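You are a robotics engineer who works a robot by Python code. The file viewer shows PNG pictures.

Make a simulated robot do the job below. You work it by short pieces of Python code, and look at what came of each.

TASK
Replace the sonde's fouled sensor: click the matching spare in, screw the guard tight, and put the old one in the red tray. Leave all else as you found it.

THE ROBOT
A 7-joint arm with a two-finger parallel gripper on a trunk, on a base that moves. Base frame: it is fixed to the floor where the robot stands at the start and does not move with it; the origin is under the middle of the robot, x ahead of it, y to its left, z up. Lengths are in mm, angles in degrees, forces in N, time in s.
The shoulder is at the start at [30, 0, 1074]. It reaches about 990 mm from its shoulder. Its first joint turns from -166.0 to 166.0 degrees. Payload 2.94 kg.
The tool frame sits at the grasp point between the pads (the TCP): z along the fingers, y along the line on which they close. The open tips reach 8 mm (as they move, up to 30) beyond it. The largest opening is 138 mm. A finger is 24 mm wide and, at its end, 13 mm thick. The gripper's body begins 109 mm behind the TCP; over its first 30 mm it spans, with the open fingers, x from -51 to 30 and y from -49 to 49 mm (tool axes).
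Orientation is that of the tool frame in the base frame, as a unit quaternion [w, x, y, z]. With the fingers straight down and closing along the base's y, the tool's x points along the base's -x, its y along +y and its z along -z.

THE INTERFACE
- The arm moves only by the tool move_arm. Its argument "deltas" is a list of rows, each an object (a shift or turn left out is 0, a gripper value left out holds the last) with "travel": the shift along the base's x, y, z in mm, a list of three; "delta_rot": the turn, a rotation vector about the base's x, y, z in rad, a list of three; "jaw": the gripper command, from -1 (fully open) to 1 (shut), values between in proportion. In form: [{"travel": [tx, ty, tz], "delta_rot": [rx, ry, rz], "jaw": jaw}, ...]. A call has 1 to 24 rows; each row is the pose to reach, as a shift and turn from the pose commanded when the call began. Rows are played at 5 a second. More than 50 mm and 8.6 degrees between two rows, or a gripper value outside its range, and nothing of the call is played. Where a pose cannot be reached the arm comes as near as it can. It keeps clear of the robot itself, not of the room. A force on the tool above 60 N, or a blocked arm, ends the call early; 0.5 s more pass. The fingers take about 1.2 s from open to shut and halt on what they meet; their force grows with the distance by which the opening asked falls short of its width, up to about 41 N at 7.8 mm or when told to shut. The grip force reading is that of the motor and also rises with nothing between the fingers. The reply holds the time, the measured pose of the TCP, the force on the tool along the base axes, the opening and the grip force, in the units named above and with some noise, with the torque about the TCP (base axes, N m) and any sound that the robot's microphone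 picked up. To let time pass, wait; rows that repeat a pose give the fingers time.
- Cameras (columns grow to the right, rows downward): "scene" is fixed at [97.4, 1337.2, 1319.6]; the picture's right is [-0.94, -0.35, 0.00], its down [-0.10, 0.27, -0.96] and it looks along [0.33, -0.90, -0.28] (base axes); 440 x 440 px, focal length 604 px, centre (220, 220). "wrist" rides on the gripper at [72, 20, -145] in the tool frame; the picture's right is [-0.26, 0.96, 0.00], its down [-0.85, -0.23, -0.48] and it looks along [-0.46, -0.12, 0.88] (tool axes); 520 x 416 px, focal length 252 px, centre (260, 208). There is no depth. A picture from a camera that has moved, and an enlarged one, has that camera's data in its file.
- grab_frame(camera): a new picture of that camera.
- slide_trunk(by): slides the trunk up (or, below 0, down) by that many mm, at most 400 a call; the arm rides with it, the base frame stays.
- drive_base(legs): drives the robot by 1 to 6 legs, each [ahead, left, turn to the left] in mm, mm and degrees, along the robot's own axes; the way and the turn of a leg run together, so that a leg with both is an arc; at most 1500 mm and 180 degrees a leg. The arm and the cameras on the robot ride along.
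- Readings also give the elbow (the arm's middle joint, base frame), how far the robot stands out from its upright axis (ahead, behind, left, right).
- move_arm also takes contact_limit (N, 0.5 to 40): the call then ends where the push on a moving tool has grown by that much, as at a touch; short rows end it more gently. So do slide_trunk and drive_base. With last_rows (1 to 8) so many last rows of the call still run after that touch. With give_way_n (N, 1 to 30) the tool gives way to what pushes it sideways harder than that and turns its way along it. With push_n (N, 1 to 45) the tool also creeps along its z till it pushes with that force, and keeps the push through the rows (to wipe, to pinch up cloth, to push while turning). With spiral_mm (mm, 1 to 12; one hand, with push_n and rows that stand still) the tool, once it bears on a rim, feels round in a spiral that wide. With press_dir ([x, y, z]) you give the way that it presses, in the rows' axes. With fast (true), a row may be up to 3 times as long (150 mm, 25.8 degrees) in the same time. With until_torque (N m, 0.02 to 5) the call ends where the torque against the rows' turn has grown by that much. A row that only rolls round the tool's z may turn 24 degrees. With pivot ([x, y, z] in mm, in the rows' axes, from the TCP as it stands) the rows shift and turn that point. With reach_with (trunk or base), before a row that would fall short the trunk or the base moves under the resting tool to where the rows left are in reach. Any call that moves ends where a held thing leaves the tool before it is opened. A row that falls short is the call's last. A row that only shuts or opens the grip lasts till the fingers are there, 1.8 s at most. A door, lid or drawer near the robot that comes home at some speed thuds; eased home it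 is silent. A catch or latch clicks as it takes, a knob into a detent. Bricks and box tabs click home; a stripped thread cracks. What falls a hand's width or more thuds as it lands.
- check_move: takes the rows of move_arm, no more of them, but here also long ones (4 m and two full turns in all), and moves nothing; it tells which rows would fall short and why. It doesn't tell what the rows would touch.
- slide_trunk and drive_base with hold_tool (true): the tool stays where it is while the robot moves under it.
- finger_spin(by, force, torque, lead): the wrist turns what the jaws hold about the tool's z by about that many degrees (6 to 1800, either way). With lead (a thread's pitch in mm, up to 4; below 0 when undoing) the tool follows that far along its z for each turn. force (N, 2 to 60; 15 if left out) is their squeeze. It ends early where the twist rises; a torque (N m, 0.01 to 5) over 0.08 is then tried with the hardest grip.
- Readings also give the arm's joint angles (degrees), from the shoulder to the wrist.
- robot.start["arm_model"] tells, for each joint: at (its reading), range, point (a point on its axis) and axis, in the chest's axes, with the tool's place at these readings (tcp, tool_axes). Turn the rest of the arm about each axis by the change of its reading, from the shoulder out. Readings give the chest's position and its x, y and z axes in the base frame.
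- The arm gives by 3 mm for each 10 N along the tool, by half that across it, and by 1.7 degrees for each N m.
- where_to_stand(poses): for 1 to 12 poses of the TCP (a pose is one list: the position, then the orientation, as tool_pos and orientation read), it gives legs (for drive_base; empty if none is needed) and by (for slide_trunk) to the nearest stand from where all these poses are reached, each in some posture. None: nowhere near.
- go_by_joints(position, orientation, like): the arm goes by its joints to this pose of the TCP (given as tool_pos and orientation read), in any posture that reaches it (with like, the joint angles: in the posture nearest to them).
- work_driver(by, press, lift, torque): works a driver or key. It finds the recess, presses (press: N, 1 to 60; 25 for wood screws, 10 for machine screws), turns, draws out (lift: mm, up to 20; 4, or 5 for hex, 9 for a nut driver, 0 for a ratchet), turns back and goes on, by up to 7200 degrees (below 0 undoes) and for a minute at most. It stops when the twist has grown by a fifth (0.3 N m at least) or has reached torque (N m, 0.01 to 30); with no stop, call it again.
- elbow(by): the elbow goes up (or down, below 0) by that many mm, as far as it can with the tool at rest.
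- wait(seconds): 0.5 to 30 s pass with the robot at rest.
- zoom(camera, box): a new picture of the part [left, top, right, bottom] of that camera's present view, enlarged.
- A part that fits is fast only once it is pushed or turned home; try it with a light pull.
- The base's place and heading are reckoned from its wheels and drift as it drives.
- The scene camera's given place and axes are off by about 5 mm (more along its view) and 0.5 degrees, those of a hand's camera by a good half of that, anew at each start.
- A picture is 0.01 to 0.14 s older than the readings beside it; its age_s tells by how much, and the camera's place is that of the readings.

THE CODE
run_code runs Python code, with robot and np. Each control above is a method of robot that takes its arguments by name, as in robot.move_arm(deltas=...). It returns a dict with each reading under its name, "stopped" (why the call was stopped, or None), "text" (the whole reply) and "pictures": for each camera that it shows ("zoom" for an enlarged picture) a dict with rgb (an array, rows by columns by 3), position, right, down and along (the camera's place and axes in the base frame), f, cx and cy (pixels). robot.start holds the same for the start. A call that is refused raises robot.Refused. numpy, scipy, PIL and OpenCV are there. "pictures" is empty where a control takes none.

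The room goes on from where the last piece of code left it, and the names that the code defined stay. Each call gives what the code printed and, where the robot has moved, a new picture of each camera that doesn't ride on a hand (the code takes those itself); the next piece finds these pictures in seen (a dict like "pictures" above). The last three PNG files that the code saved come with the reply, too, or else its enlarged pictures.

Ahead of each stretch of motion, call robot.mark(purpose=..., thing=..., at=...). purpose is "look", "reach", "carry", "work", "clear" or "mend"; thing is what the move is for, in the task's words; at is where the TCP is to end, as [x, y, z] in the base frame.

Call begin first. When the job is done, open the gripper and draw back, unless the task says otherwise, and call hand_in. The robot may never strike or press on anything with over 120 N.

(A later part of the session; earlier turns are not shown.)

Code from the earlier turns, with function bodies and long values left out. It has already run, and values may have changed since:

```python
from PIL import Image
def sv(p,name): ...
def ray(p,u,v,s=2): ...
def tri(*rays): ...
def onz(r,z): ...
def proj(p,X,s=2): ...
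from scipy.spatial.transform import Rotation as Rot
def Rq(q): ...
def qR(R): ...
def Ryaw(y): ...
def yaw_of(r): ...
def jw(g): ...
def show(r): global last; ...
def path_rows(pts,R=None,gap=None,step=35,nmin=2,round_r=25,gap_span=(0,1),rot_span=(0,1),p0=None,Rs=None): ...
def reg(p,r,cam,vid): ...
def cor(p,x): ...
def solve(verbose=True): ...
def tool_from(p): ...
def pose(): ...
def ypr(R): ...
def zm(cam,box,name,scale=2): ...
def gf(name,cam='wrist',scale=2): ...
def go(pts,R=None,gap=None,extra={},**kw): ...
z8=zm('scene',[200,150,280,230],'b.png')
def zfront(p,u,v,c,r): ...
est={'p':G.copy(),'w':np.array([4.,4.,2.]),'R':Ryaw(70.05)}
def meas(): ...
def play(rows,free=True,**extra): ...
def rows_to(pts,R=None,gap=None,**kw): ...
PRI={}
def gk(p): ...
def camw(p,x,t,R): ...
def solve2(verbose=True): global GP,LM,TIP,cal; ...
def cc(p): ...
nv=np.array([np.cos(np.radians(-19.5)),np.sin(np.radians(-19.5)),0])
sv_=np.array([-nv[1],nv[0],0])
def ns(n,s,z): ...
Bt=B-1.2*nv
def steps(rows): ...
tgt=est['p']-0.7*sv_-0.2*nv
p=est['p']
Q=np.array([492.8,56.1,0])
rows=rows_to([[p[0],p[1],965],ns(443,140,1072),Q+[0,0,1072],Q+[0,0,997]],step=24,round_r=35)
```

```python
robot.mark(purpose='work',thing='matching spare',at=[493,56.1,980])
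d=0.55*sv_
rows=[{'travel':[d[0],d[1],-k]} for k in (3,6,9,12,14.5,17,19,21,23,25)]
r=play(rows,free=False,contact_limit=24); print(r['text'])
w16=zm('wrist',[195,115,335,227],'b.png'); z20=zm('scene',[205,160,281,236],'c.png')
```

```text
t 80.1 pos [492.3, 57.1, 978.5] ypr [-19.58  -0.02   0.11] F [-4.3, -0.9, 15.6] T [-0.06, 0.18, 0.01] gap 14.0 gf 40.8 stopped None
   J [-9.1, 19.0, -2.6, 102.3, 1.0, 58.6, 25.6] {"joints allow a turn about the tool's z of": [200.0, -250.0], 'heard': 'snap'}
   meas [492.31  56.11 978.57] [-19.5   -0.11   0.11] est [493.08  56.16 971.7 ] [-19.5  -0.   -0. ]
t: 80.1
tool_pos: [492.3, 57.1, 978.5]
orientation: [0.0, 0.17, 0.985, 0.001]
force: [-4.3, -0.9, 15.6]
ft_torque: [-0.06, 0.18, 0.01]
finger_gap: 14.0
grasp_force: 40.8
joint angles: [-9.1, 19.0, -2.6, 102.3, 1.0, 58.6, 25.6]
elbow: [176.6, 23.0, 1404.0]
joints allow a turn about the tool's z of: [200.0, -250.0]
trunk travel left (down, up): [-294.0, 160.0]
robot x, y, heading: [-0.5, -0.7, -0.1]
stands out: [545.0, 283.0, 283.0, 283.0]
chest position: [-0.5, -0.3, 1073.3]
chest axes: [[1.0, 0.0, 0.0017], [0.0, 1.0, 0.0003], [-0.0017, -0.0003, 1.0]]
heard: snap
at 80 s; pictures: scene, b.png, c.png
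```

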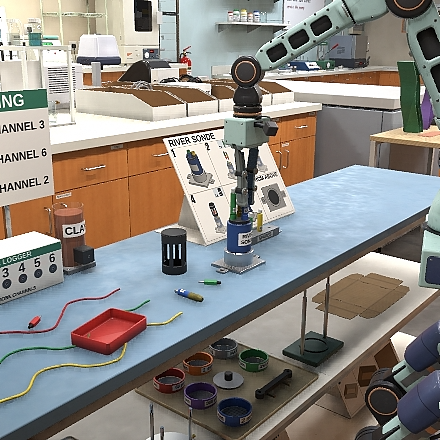

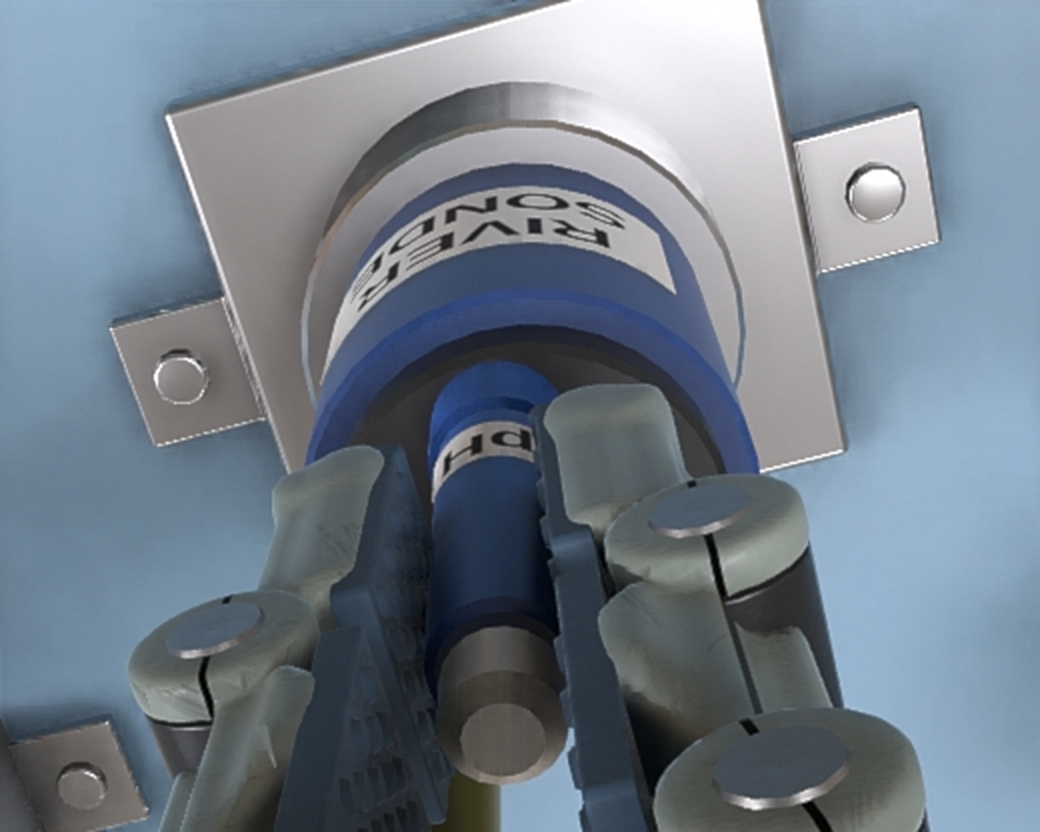

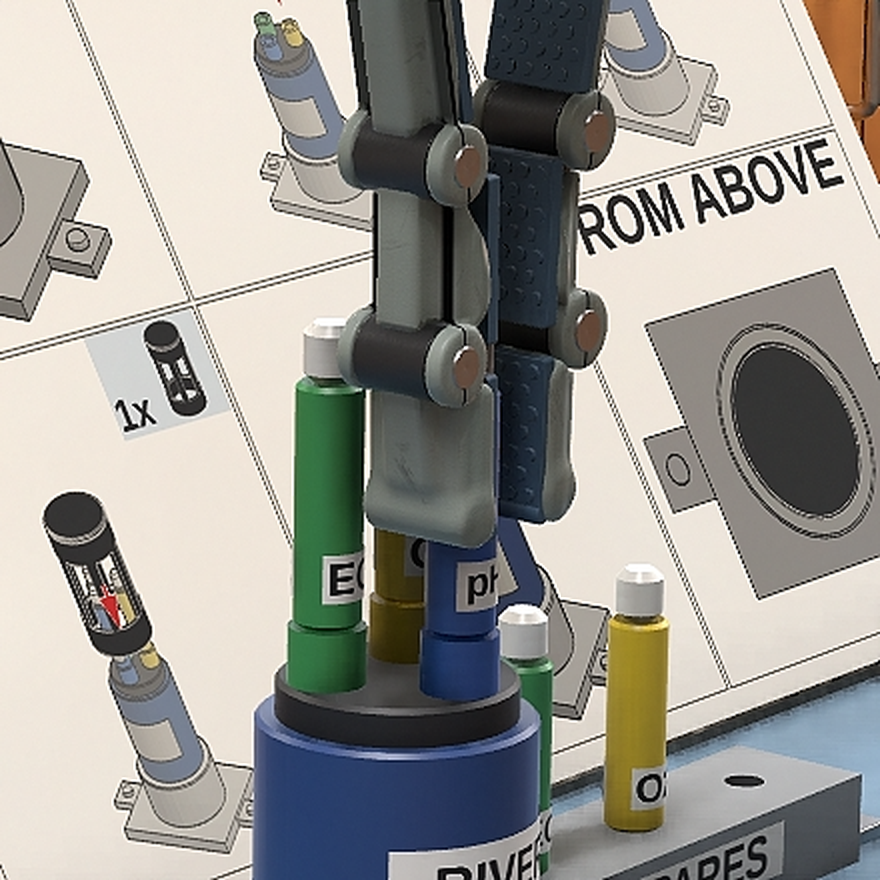

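```python
rows=[{'travel':[0,0,k]} for k in (4,7,8.8,8.8,8.8)]
r=play(rows,free=False)
z21=zm('scene',[205,160,281,236],'c.png')
```

```text
t 81.2 pos [492.4, 57.1, 978.6] ypr [-19.58   0.09   0.13] F [-3.3, -0.8, -4.3] T [-0.01, -0.04, 0.01] gap 14.0 gf 40.8 stopped None
   J [-9.0, 18.8, -2.6, 102.5, 1.0, 58.7, 25.6] {'mean force': [-2.21, -1.18, -4.37], "joints allow a turn about the tool's z of": [200.0, -210.0]}
   meas [492.38  56.07 978.66] [-19.5    0.     0.12] est [493.08  56.16 980.5 ] [-19.5  -0.   -0. ]
at 81 s; pictures: scene, c.png
```

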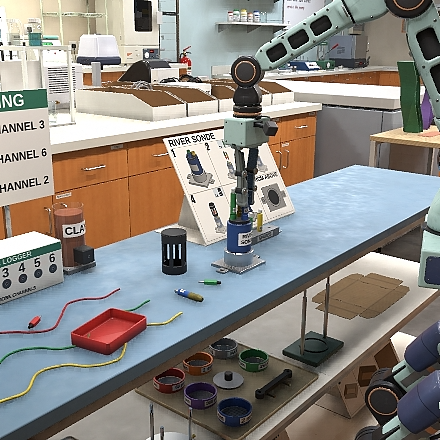

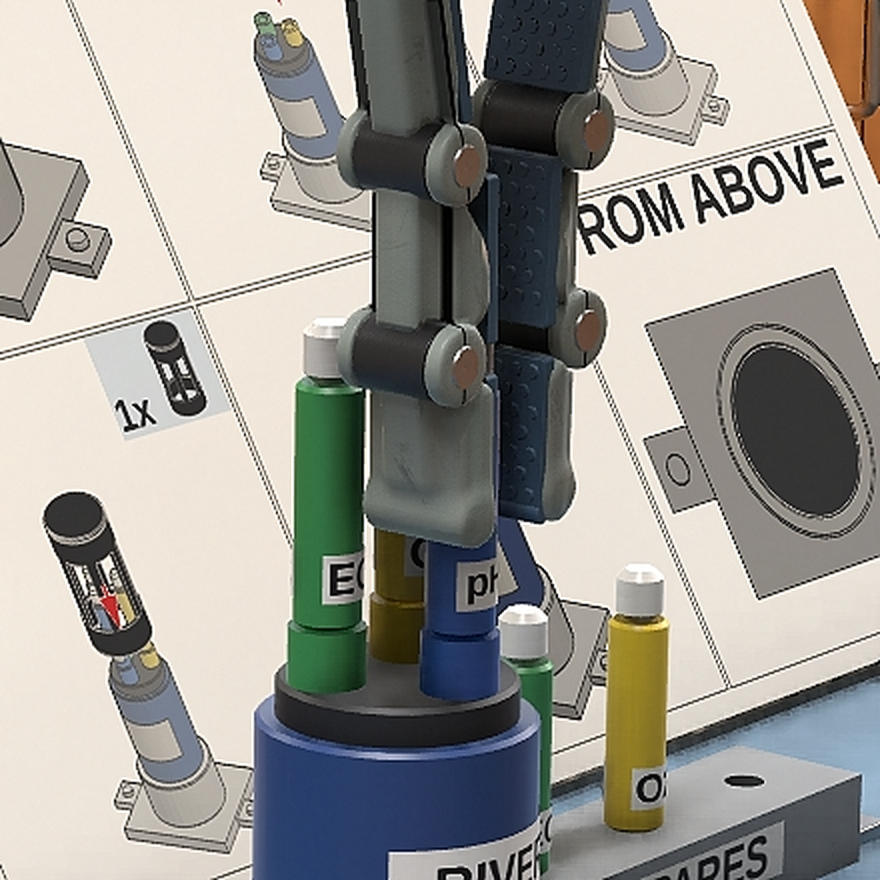

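```python
robot.mark(purpose='clear',thing='matching spare',at=[493,56,980])
r=play([{'jaw':jw(28)}])
robot.mark(purpose='reach',thing='guard',at=[635.1,140.6,895])
p=est['p']
rows=rows_to([[p[0],p[1],1050],[600,120,1050],[635.1,140.6,975],[635.1,140.6,895]],Ryaw(70),gap=78,gap_span=(0.2,1),rot_span=(0.15,0.82),step=30,round_r=22)
rows+=[dict(rows[-1])]
print(len(rows),steps(rows))
r=play(rows)
w17=zm('wrist',[165,85,365,245],'b.png'); z22=zm('scene',[145,170,265,290],'c.png')
```

```text
t 82.2 pos [492.4, 57.2, 978.7] ypr [-19.58  -0.02   0.11] F [0.1, -0.5, -0.9] T [0.0, -0.01, 0.0] gap 27.4 gf 0.1 stopped None
   J [-9.0, 18.8, -2.6, 102.5, 1.0, 58.6, 25.5] {'mean force': [-0.21, -0.41, -0.31], "joints allow a turn about the tool's z of": [200.0, -250.0]}
   meas [492.42  56.15 978.74] [-19.49  -0.09   0.12] est [492.92  56.16 980.06] [-19.5  -0.   -0. ]
24 (np.float64(18.7), np.float64(7.26))
t 87.3 pos [635.1, 141.1, 894.9] ypr [70.05  0.19 -0.13] F [0.4, 0.6, 0.1] T [-0.01, 0.04, 0.0] gap 77.8 gf 0.1 stopped None
   J [-5.9, 49.0, 13.3, 67.2, -11.1, 65.1, -50.7] {"joints allow a turn about the tool's z of": [250.0, -140.0]}
   meas [635.32 140.82 894.47] [70.13  0.15 -0.19] est [635.15 140.65 894.87] [70.  0. -0.]
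at 87 s; pictures: scene, b.png, c.png
```

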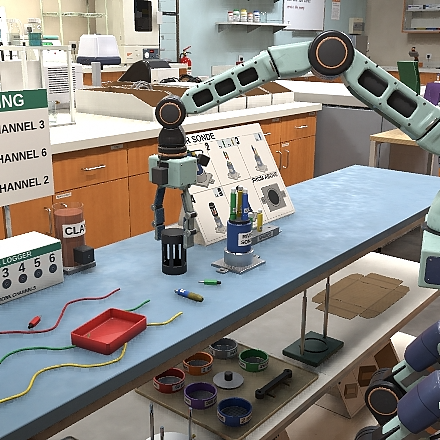

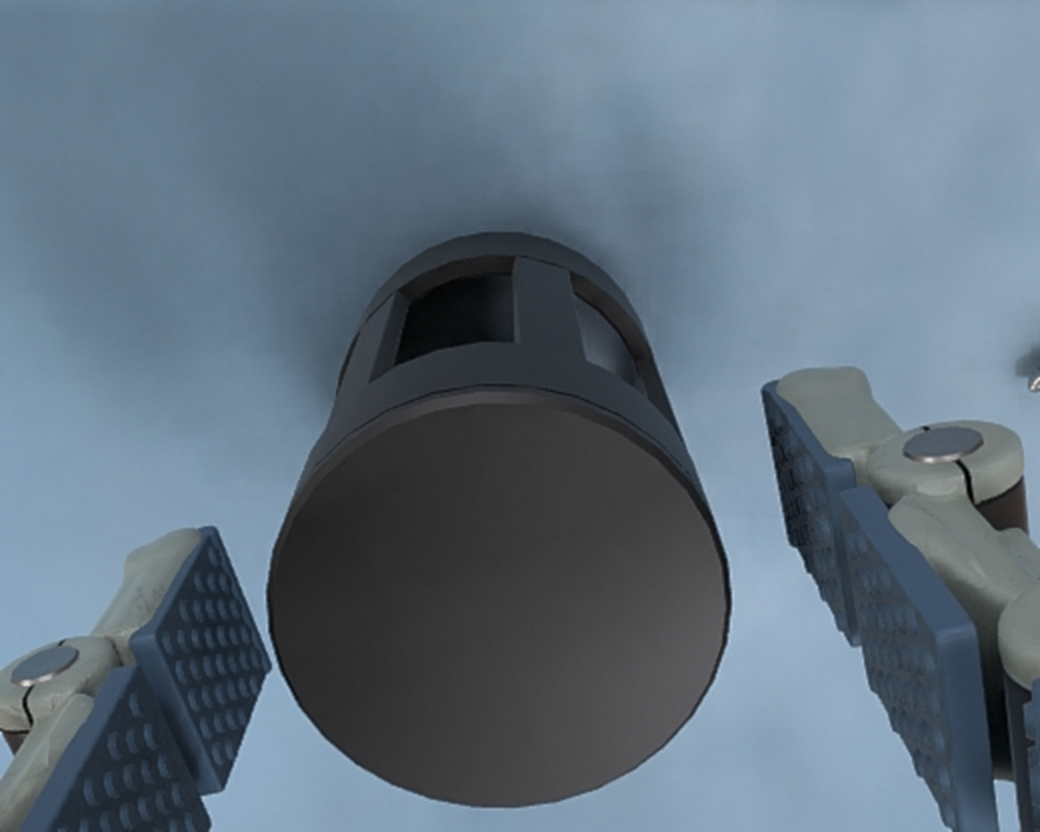

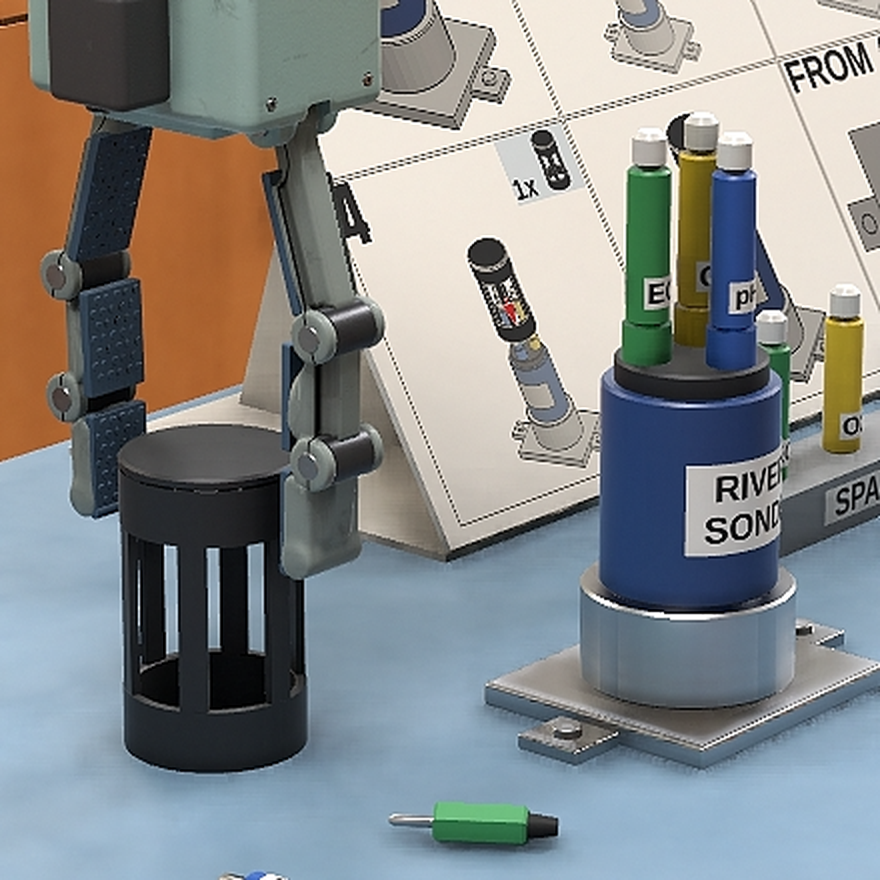

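```python
r=play([{'jaw':1}],free=False)
SA=np.array([508.7,50.4,0])
robot.mark(purpose='carry',thing='guard',at=[508.7,50.4,1009])
p=est['p']
rows=rows_to([[p[0],p[1],1010],[600,115,1112],SA+[0,0,1115],SA+[0,0,1092]],Ryaw(160),rot_span=(0.08,0.9),step=24,round_r=35)
print(len(rows),steps(rows))
r=play(rows); PRI[tuple(pose()[0].round(1))]=(est['p'].copy(),Ryaw(160.05))
w18=zm('wrist',[165,85,365,245],'b.png'); z23=zm('scene',[190,130,290,230],'c.png')
```

```text
t 88.4 pos [635.1, 141.1, 895.0] ypr [70.05  0.19 -0.13] F [-0.4, 0.5, 0.1] T [0.01, 0.04, -0.02] gap 57.7 gf 39.7 stopped None
   J [-5.9, 49.0, 13.3, 67.2, -11.1, 65.2, -50.7] {'mean force': [0.17, -0.15, 0.04], "joints allow a turn about the tool's z of": [250.0, -140.0]}
   meas [635.33 140.83 894.58] [70.12  0.15 -0.18] est [635.15 140.65 894.87] [70.  0. -0.]
19 (np.float64(22.9), np.float64(7.22))
t 92.6 pos [507.7, 51.5, 1090.7] ypr [ 1.6008e+02  4.0000e-02 -2.3000e-01] F [-0.5, 0.3, -0.1] T [-0.03, 0.0, 0.01] gap 57.7 gf 40.8 stopped None
   J [20.1, 18.4, 33.7, 87.2, -10.4, 77.6, -145.5] {"joints allow a turn about the tool's z of": [330.0, -30.0]}
   meas [ 507.75   51.48 1090.49] [ 1.6005e+02  4.0000e-02 -1.5000e-01] est [ 508.47   50.67 1091.62] [160.   0.  -0.]
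at 93 s; pictures: scene, b.png, c.png
```

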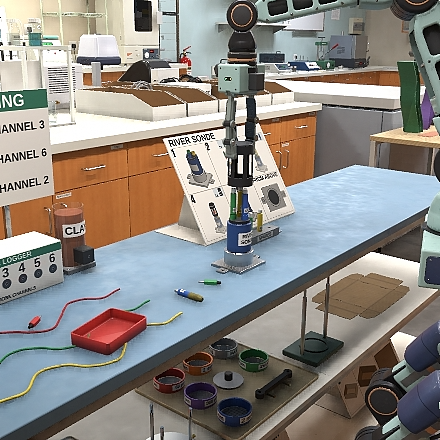

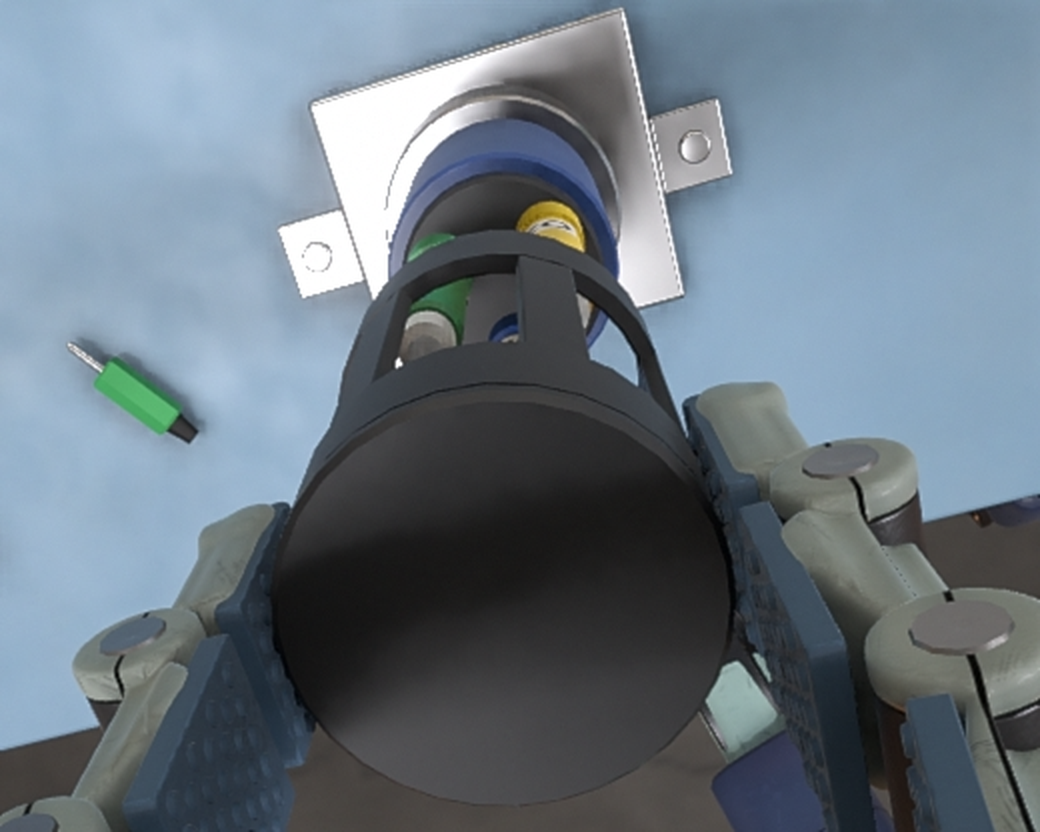

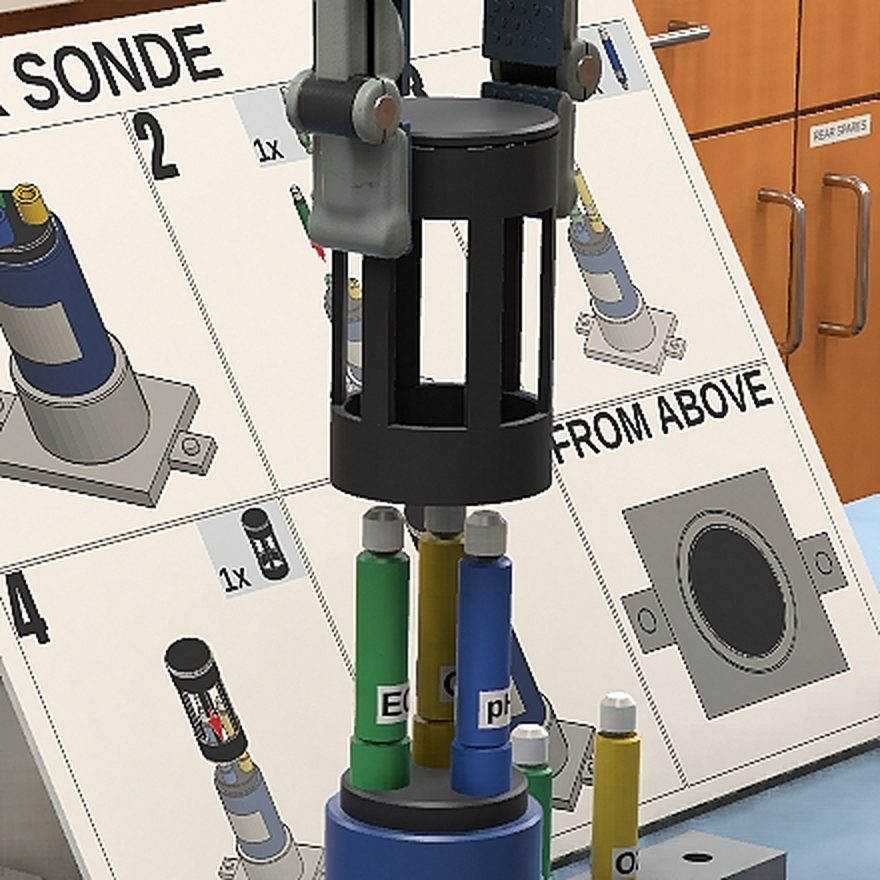

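```python
rows=[{'travel':[0.5,0.1,-k]} for k in (5,15,30,45,60,70,75,78,80,82,84,86,88)]
r=play(rows,contact_limit=4); print(r['text'])
w19=zm('wrist',[165,85,365,245],'b.png'); z24=zm('scene',[200,160,280,240],'c.png')
```

```text
t 97.1 pos [509.2, 50.4, 1010.0] ypr [ 1.6008e+02  4.0000e-02 -2.3000e-01] F [-0.4, -0.4, 0.6] T [-0.04, 0.01, 0.01] gap 57.7 gf 40.0 stopped stopped in row 12: the force on the tool changed by as much as was asked; the commanded pose now lies on the row's line, as far along as the tool got
   J [19.5, 21.9, 32.5, 96.4, -12.8, 65.5, -143.5] {"joints allow a turn about the tool's z of": [360.0, -70.0], 'stopped in row 12': "the force on the tool changed by as much as was asked; the commanded pose now lies on the row's line, as far along as the tool got"}
   meas [ 508.3    50.69 1009.7 ] [ 1.6008e+02  5.0000e-02 -1.6000e-01] est [ 508.3    50.69 1009.7 ] [ 1.6008e+02  5.0000e-02 -1.6000e-01]
t: 97.1
tool_pos: [509.2, 50.4, 1010.0]
orientation: [0.002, 0.985, -0.173, 0.0]
force: [-0.4, -0.4, 0.6]
ft_torque: [-0.04, 0.01, 0.01]
finger_gap: 57.7
grasp_force: 40.0
joint angles: [19.5, 21.9, 32.5, 96.4, -12.8, 65.5, -143.5]
elbow: [187.9, -35.9, 1397.0]
joints allow a turn about the tool's z of: [360.0, -70.0]
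trunk travel left (down, up): [-294.0, 160.0]
robot x, y, heading: [-0.5, -0.7, -0.1]
stands out: [594.0, 283.0, 283.0, 283.0]
chest position: [0.8, 0.2, 1073.5]
chest axes: [[1.0, 0.0, 0.0], [0.0, 1.0, 0.0], [0.0, 0.0, 1.0]]
stopped in row 12: the force on the tool changed by as much as was asked; the commanded pose now lies on the row's line, as far along as the tool got
at 97 s; pictures: scene, b.png, c.png
```

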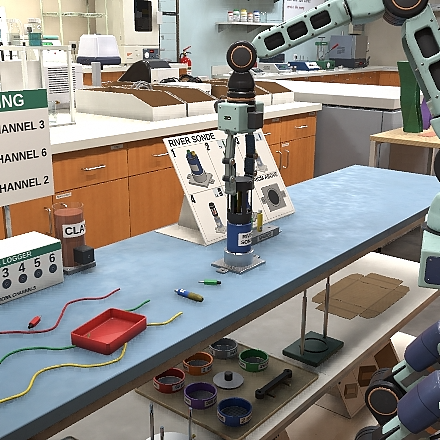

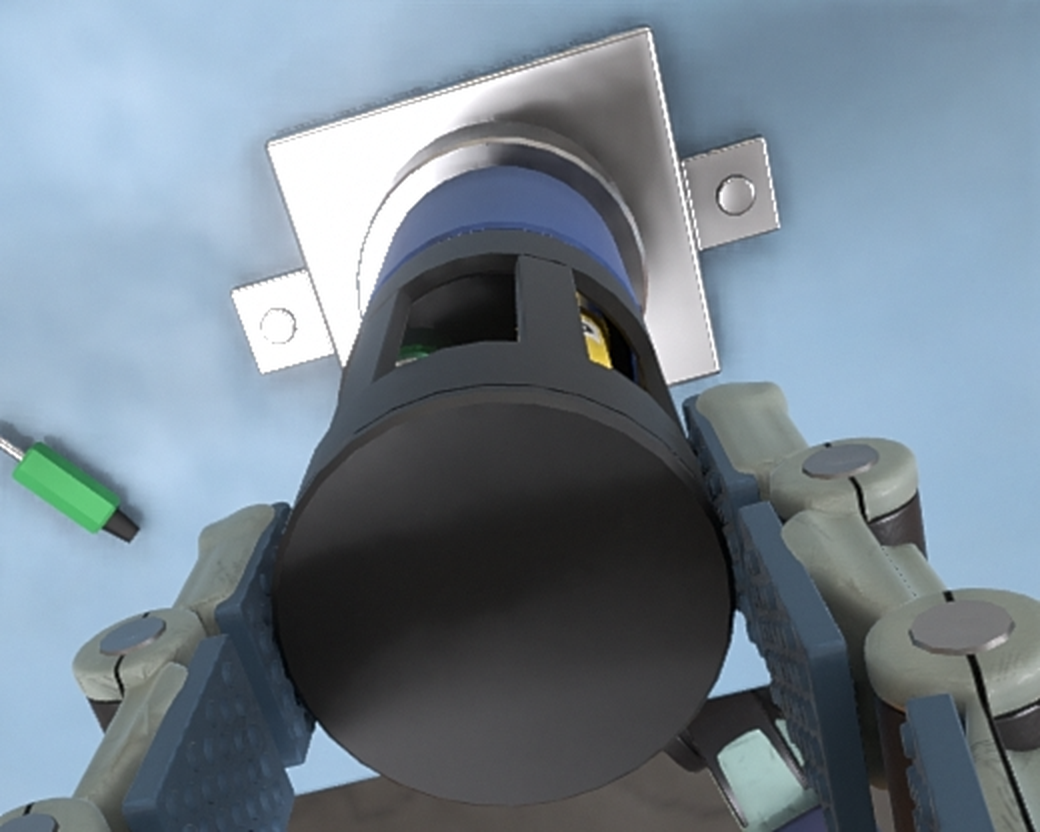

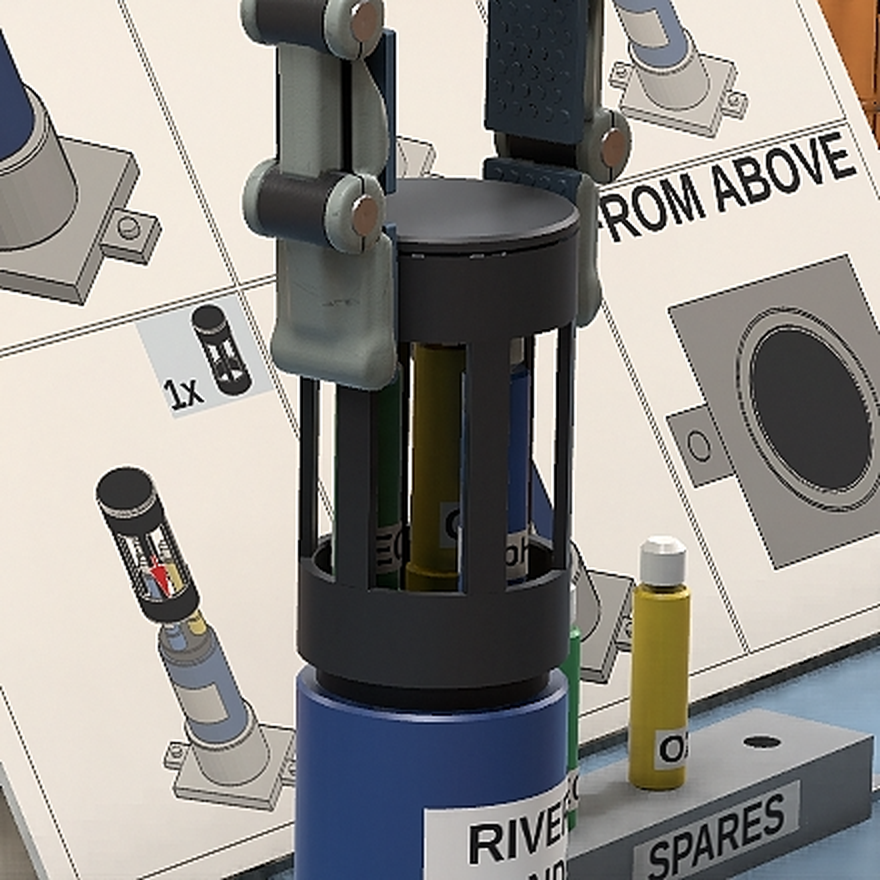

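```python
robot.mark(purpose='work',thing='guard',at=[508.7,50.4,1003.5])
def roll_rows(deg,dz=0,per=22,**k):
    n=int(np.ceil(abs(deg)/per))
    return [dict({'delta_rot':[0,0,float(np.radians(deg*i/n))]},**({'travel':[0,0,dz*i/n]} if dz else {}),**k) for i in range(1,n+1)]
rows=roll_rows(-300)
print(robot.check_move(deltas=rows)['text'])
r=play(rows,push_n=4,until_torque=0.5); print(r['text'])
w20=zm('wrist',[165,85,365,245],'b.png'); z25=zm('scene',[200,160,280,240],'c.png')
```

```text
every row is in reach
t 100.5 pos [508.6, 50.7, 1007.1] ypr [-1.4001e+02 -4.0000e-02 -1.1000e-01] F [-2.7, 0.4, 3.7] T [0.0, 0.06, 0.06] gap 57.7 gf 40.1 stopped None
   J [-21.3, 20.3, -19.2, 96.5, 7.2, 64.4, 140.1] {"joints allow a turn about the tool's z of": [70.0, -360.0]}
   meas [ 508.1    50.41 1007.23] [-1.3997e+02 -2.0000e-02 -1.0000e-01] est [ 508.1    50.41 1007.23] [-1.3997e+02 -2.0000e-02 -1.0000e-01]
t: 100.5
tool_pos: [508.6, 50.7, 1007.1]
orientation: [0.001, 0.94, 0.342, 0.0]
force: [-2.7, 0.4, 3.7]
ft_torque: [0.0, 0.06, 0.06]
finger_gap: 57.7
grasp_force: 40.1
joint angles: [-21.3, 20.3, -19.2, 96.5, 7.2, 64.4, 140.1]
elbow: [177.9, 47.9, 1399.6]
joints allow a turn about the tool's z of: [70.0, -360.0]
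trunk travel left (down, up): [-294.0, 160.0]
robot x, y, heading: [-0.5, -0.7, -0.1]
stands out: [599.0, 283.0, 283.0, 283.0]
chest position: [0.2, -0.7, 1072.2]
chest axes: [[1.0, 0.0, 0.0007], [0.0, 1.0, 0.0], [-0.0007, 0.0, 1.0]]
at 100 s; pictures: scene, b.png, c.png
```

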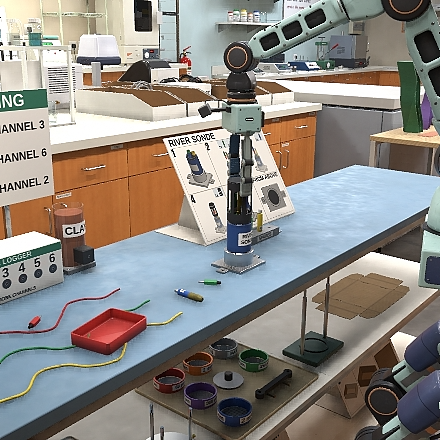

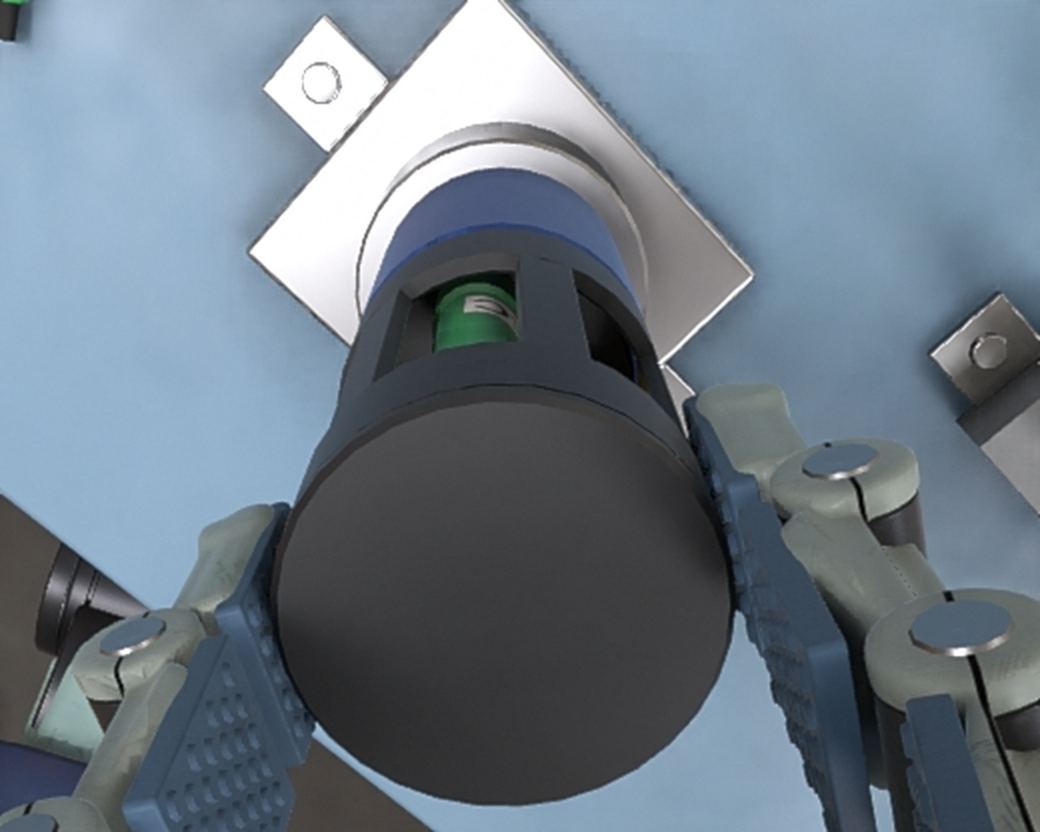

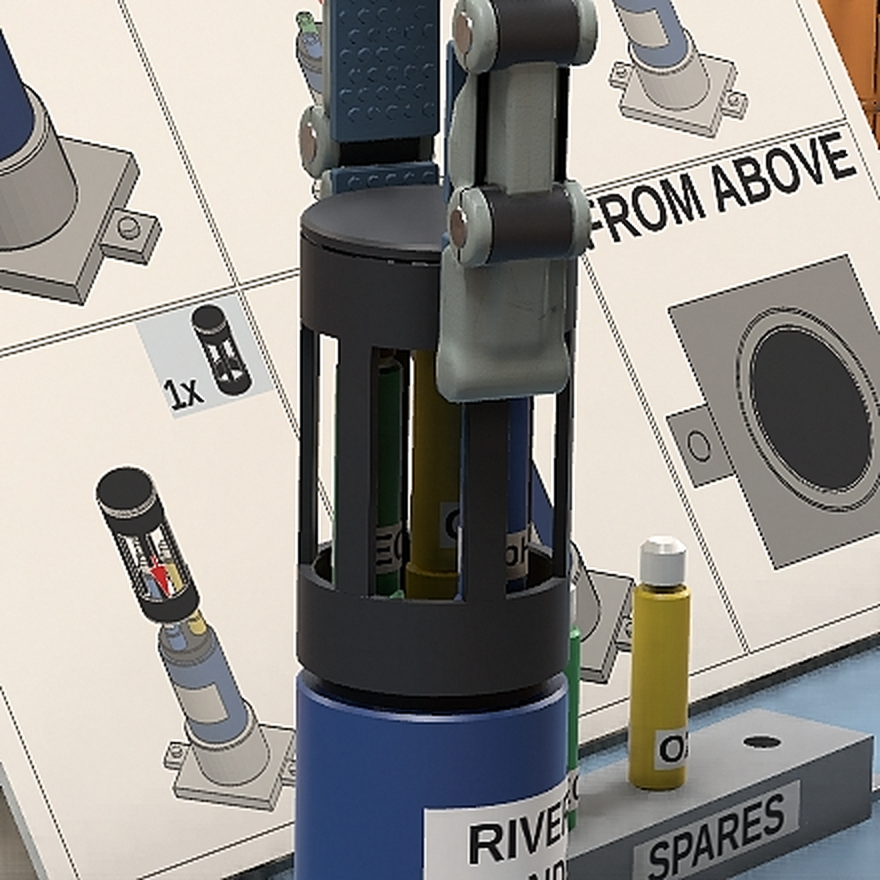

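```python
def regrip(deg):
    rows=[{'jaw':jw(69)}]+roll_rows(deg,per=23.5,jaw=jw(69))
    rows+=[dict(rows[-1]),dict(rows[-1],jaw=1)]
    return play(rows,free=False)
r=regrip(320)
if r['stopped'] is None:
    r=play(roll_rows(-320),push_n=3,until_torque=0.5); print(r['text'])
z26=zm('scene',[200,160,280,240],'c.png')
```

```text
t 105.7 pos [508.2, 50.7, 1005.3] ypr [-1.7977e+02 -1.1000e-01 -1.1000e-01] F [0.7, -0.5, -0.4] T [-0.05, 0.02, 0.02] gap 57.1 gf 40.2 stopped None
   J [21.3, 22.7, 35.0, 96.7, -14.3, 65.2, -162.5] {'mean force': [0.03, 0.01, 0.1], "joints allow a turn about the tool's z of": [360.0, -50.0]}
   meas [ 508.84   50.99 1005.2 ] [-1.7974e+02 -3.0000e-02 -1.4000e-01] est [ 508.1    50.41 1007.23] [-1.7997e+02  5.0000e-02 -9.0000e-02]
t 109.2 pos [508.6, 51.3, 1003.6] ypr [-140.12   -0.19   -0.18] F [0.1, -0.5, 2.4] T [-0.02, 0.03, 0.03] gap 57.1 gf 40.0 stopped None
   J [-22.5, 20.6, -20.5, 97.0, 7.7, 63.8, 139.9] {"joints allow a turn about the tool's z of": [70.0, -360.0]}
   meas [ 508.18   51.   1003.75] [-1.401e+02 -1.600e-01 -1.400e-01] est [ 508.18   51.   1003.75] [-1.401e+02 -1.600e-01 -1.400e-01]
t: 109.2
tool_pos: [508.6, 51.3, 1003.6]
orientation: [0.002, 0.94, 0.341, 0.001]
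force: [0.1, -0.5, 2.4]
ft_torque: [-0.02, 0.03, 0.03]
finger_gap: 57.1
grasp_force: 40.0
joint angles: [-22.5, 20.6, -20.5, 97.0, 7.7, 63.8, 139.9]
elbow: [180.4, 49.2, 1400.1]
joints allow a turn about the tool's z of: [70.0, -360.0]
trunk travel left (down, up): [-294.0, 160.0]
robot x, y, heading: [-0.5, -0.7, -0.1]
stands out: [599.0, 283.0, 283.0, 283.0]
chest position: [0.6, -0.8, 1072.2]
chest axes: [[1.0, 0.0, 0.0002], [0.0, 1.0, 0.0001], [-0.0002, -0.0001, 1.0]]
at 109 s; pictures: scene, c.png
```

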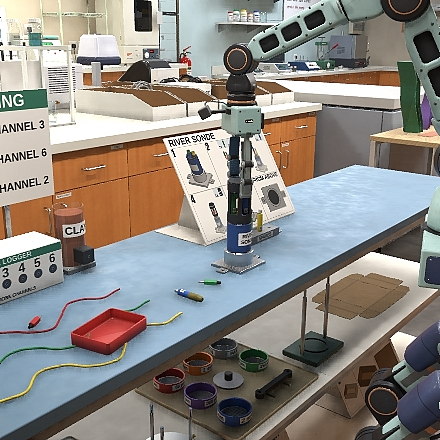

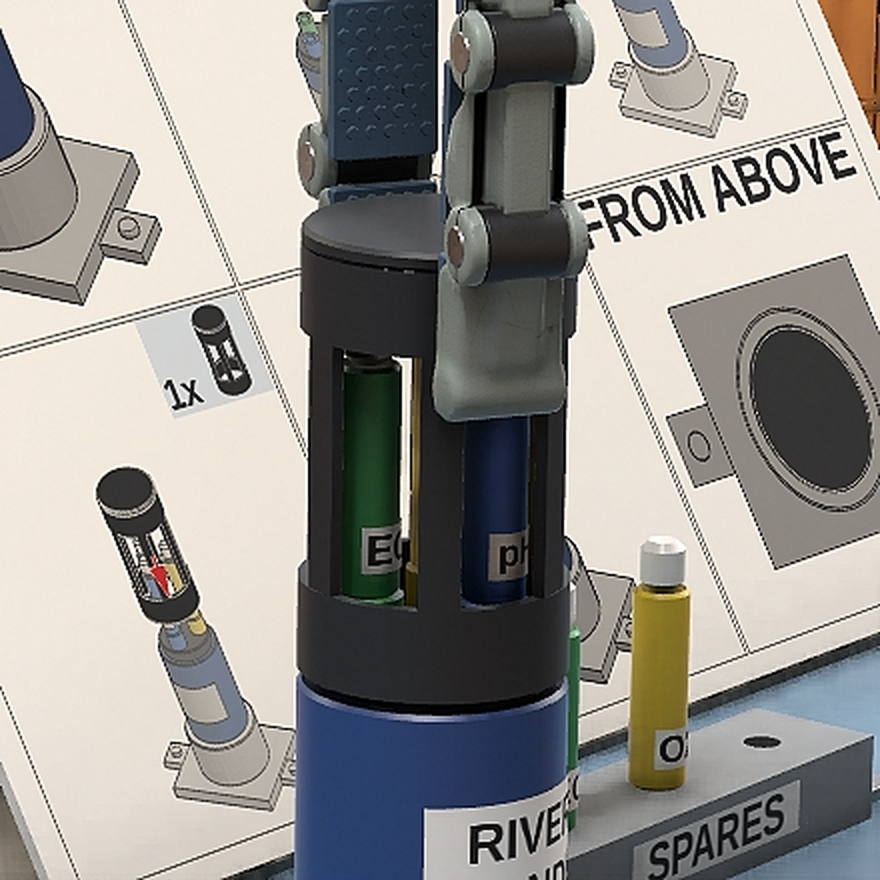

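```python
r=regrip(320)
if r['stopped'] is None:
    r=play(roll_rows(-280),push_n=2,until_torque=0.4); print(r.get('heard'))
z27=zm('scene',[200,160,280,240],'c.png')
```

```text
t 114.0 pos [509.2, 50.1, 1002.9] ypr [-179.77   -0.     -0.23] F [0.2, -0.2, -0.8] T [0.02, 0.0, 0.03] gap 56.5 gf 41.2 stopped None
   J [20.6, 22.7, 34.1, 96.9, -14.1, 64.6, -162.7] {'mean force': [-0.17, -0.13, 0.24], "joints allow a turn about the tool's z of": [360.0, -50.0]}
   meas [ 509.28   50.09 1002.89] [-1.7971e+02 -4.0000e-02 -1.5000e-01] est [ 508.18   51.   1003.75] [ 1.799e+02 -3.000e-02 -2.100e-01]
t 117.2 pos [507.7, 49.9, 1000.3] ypr [-99.98  -0.18   0.15] F [-0.9, 2.0, -0.1] T [-0.02, -0.01, 0.0] gap 56.5 gf 40.7 stopped None
   J [-17.6, 20.1, -14.4, 97.3, 5.6, 63.1, 101.4] {"joints allow a turn about the tool's z of": [110.0, -330.0]}
   meas [ 508.19   50.04 1000.42] [-99.97  -0.11   0.13] est [ 508.19   50.04 1000.42] [-99.97  -0.11   0.13]
None
at 117 s; pictures: scene, c.png
```

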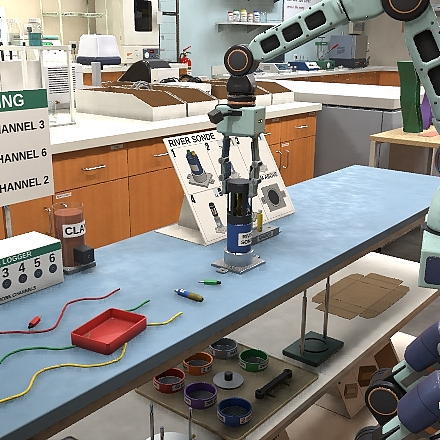

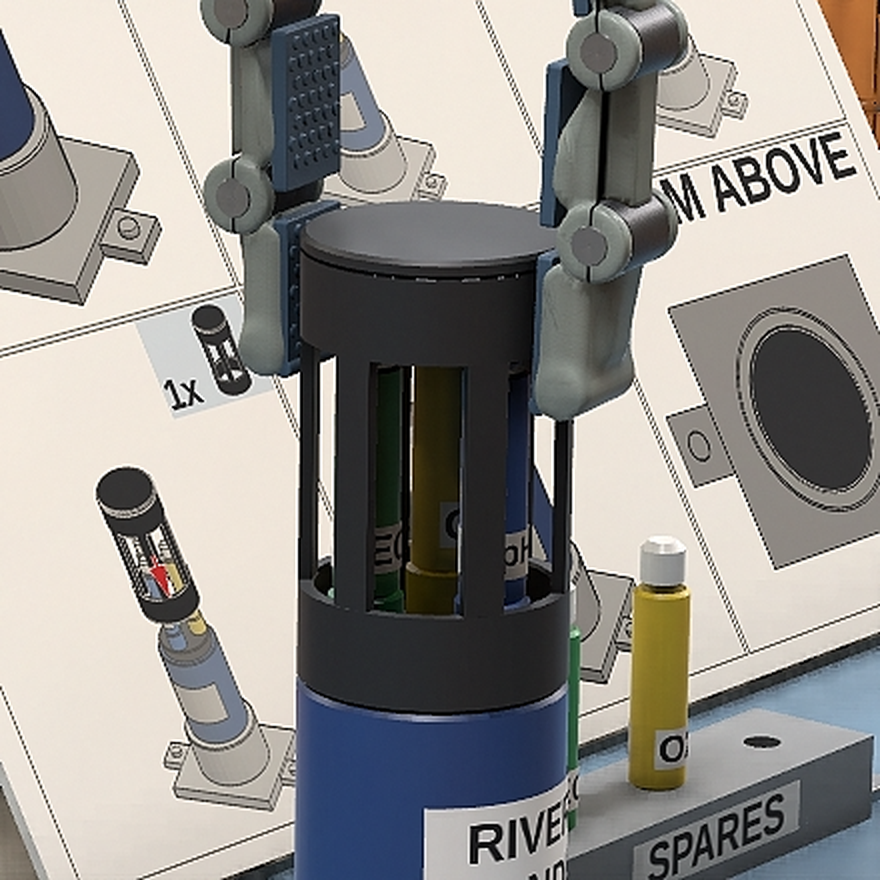

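```python
r=regrip(240)
if r['stopped'] is None:
    A=[20,42,64,86,106,124,140,152,161,168,174,179,184,189,194,199,204,210,216,222,228,234,240]
    rows=[{'delta_rot':[0,0,-float(np.radians(a))],'travel':[0,0,-min(a,190)/180]} for a in A]
    r=play(rows,until_torque=0.6,free=False); print(r['text'])
z28=zm('scene',[200,160,280,240],'c.png')
```

```text
t 121.2 pos [507.9, 49.9, 1002.1] ypr [ 1.4038e+02 -1.1000e-01 -4.0000e-02] F [-1.6, -1.6, 2.9] T [-0.04, 0.0, -0.02] gap 56.9 gf 39.8 stopped None
   J [14.7, 21.4, 26.2, 97.2, -10.4, 63.7, -125.7] {'mean force': [-1.11, -0.48, 1.05], "joints allow a turn about the tool's z of": [350.0, -90.0]}
   meas [ 507.95   50.11 1001.3 ] [ 1.4038e+02 -1.6000e-01 -4.0000e-02] est [ 508.19   50.04 1000.42] [ 1.4003e+02 -6.0000e-02 -1.6000e-01]
t 124.5 pos [508.9, 52.0, 1000.5] ypr [-3.915e+01  2.500e-01 -3.000e-02] F [-0.2, -1.1, -0.4] T [0.0, 0.01, -0.08] gap 56.9 gf 39.1 stopped stopped in row 13: the torque grew by the amount asked; the commanded pose is now the measured one
   J [-9.7, 19.9, -4.6, 97.1, 1.7, 63.3, 43.8] {"joints allow a turn about the tool's z of": [170.0, -230.0], 'stopped in row 13': 'the torque grew by the amount asked; the commanded pose is now the measured one'}
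   meas [ 509.15   50.88 1000.33] [-3.919e+01  2.500e-01 -3.000e-02] est [ 509.15   50.88 1000.33] [-3.919e+01  2.500e-01 -3.000e-02]
t: 124.5
tool_pos: [508.9, 52.0, 1000.5]
orientation: [-0.002, 0.335, 0.942, -0.001]
force: [-0.2, -1.1, -0.4]
ft_torque: [0.0, 0.01, -0.08]
finger_gap: 56.9
grasp_force: 39.1
joint angles: [-9.7, 19.9, -4.6, 97.1, 1.7, 63.3, 43.8]
elbow: [185.3, 21.3, 1400.7]
joints allow a turn about the tool's z of: [170.0, -230.0]
trunk travel left (down, up): [-294.0, 160.0]
robot x, y, heading: [-0.5, -0.7, -0.1]
stands out: [562.0, 283.0, 283.0, 283.0]
chest position: [0.7, -0.7, 1072.1]
chest axes: [[1.0, 0.0, 0.0], [0.0, 1.0, 0.0001], [0.0, -0.0001, 1.0]]
stopped in row 13: the torque grew by the amount asked; the commanded pose is now the measured one
at 124 s; pictures: scene, c.png
```

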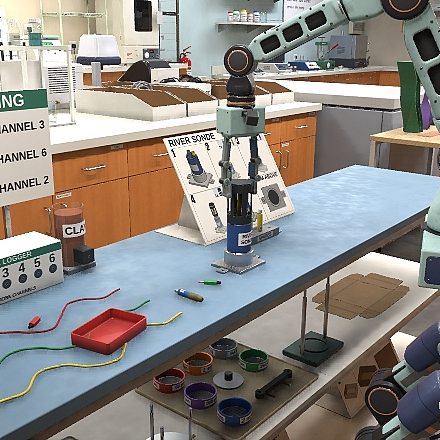

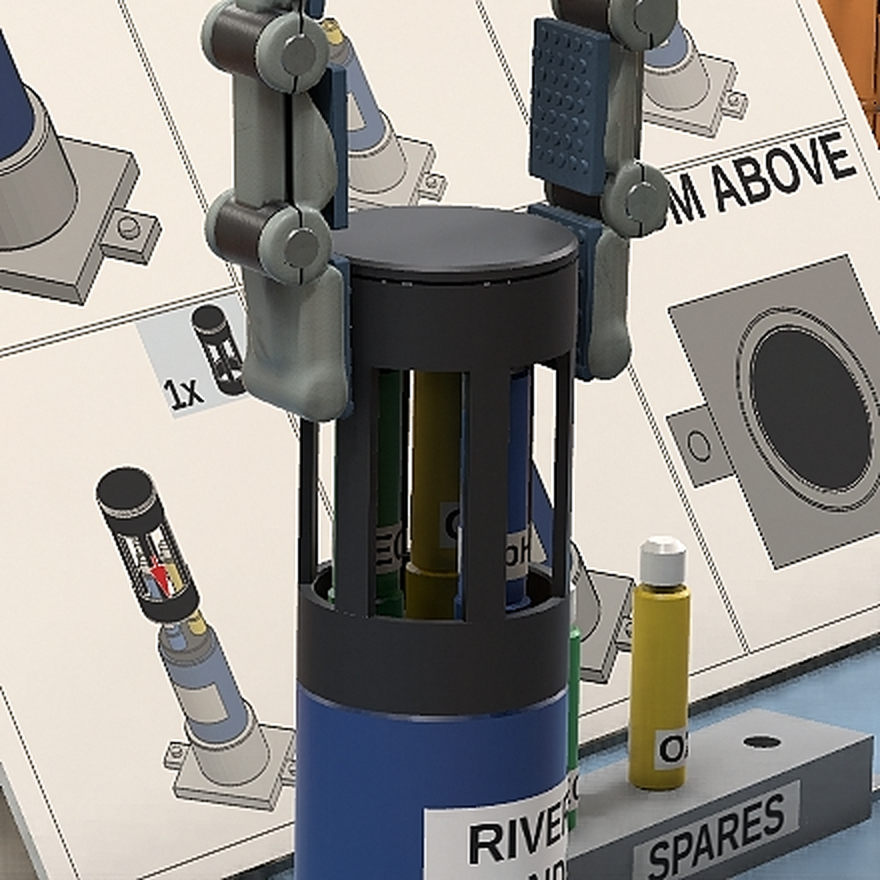

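```python
z29=zm('scene',[200,150,280,230],'c.png')
a=np.asarray(z8['rgb']).astype(float); b=np.asarray(z29['rgb']).astype(float)
im=np.concatenate([a[150:430,140:300],b[150:430,140:300]],1).astype(np.uint8)
Image.fromarray(im).resize((320*3,280*3),Image.LANCZOS).save('a.png')
im=np.concatenate([a[335:425,140:300],b[335:425,140:300]],0).astype(np.uint8)
Image.fromarray(np.clip(im*1.8,0,255).astype(np.uint8)).resize((160*5,180*5),Image.LANCZOS).save('b.png')
np.set_printoptions(linewidth=200)
for x0,x1 in ((180,192),(228,240),(248,260)):
    print(a[345:358,x0:x1].mean((0,2)).round(0)); print(b[345:358,x0:x1].mean((0,2)).round(0))
```

```text
[40. 39. 39. 45. 14. 21. 20. 25.  9. 11. 10. 10.]
[42. 42. 42. 47. 16. 23. 22. 29. 10. 13. 13. 12.]
[28. 57. 68. 29. 34. 29. 38. 35. 35. 36. 35. 35.]
[30. 58. 67. 26. 29. 32. 35. 35. 35. 35. 35. 35.]
[35. 35. 35. 35. 39. 26. 23. 27. 29. 29. 29. 29.]
[34. 35. 35. 34. 42. 19. 23. 25. 27. 26. 26. 28.]
at 124 s; pictures: c.png, a.png, b.png
```

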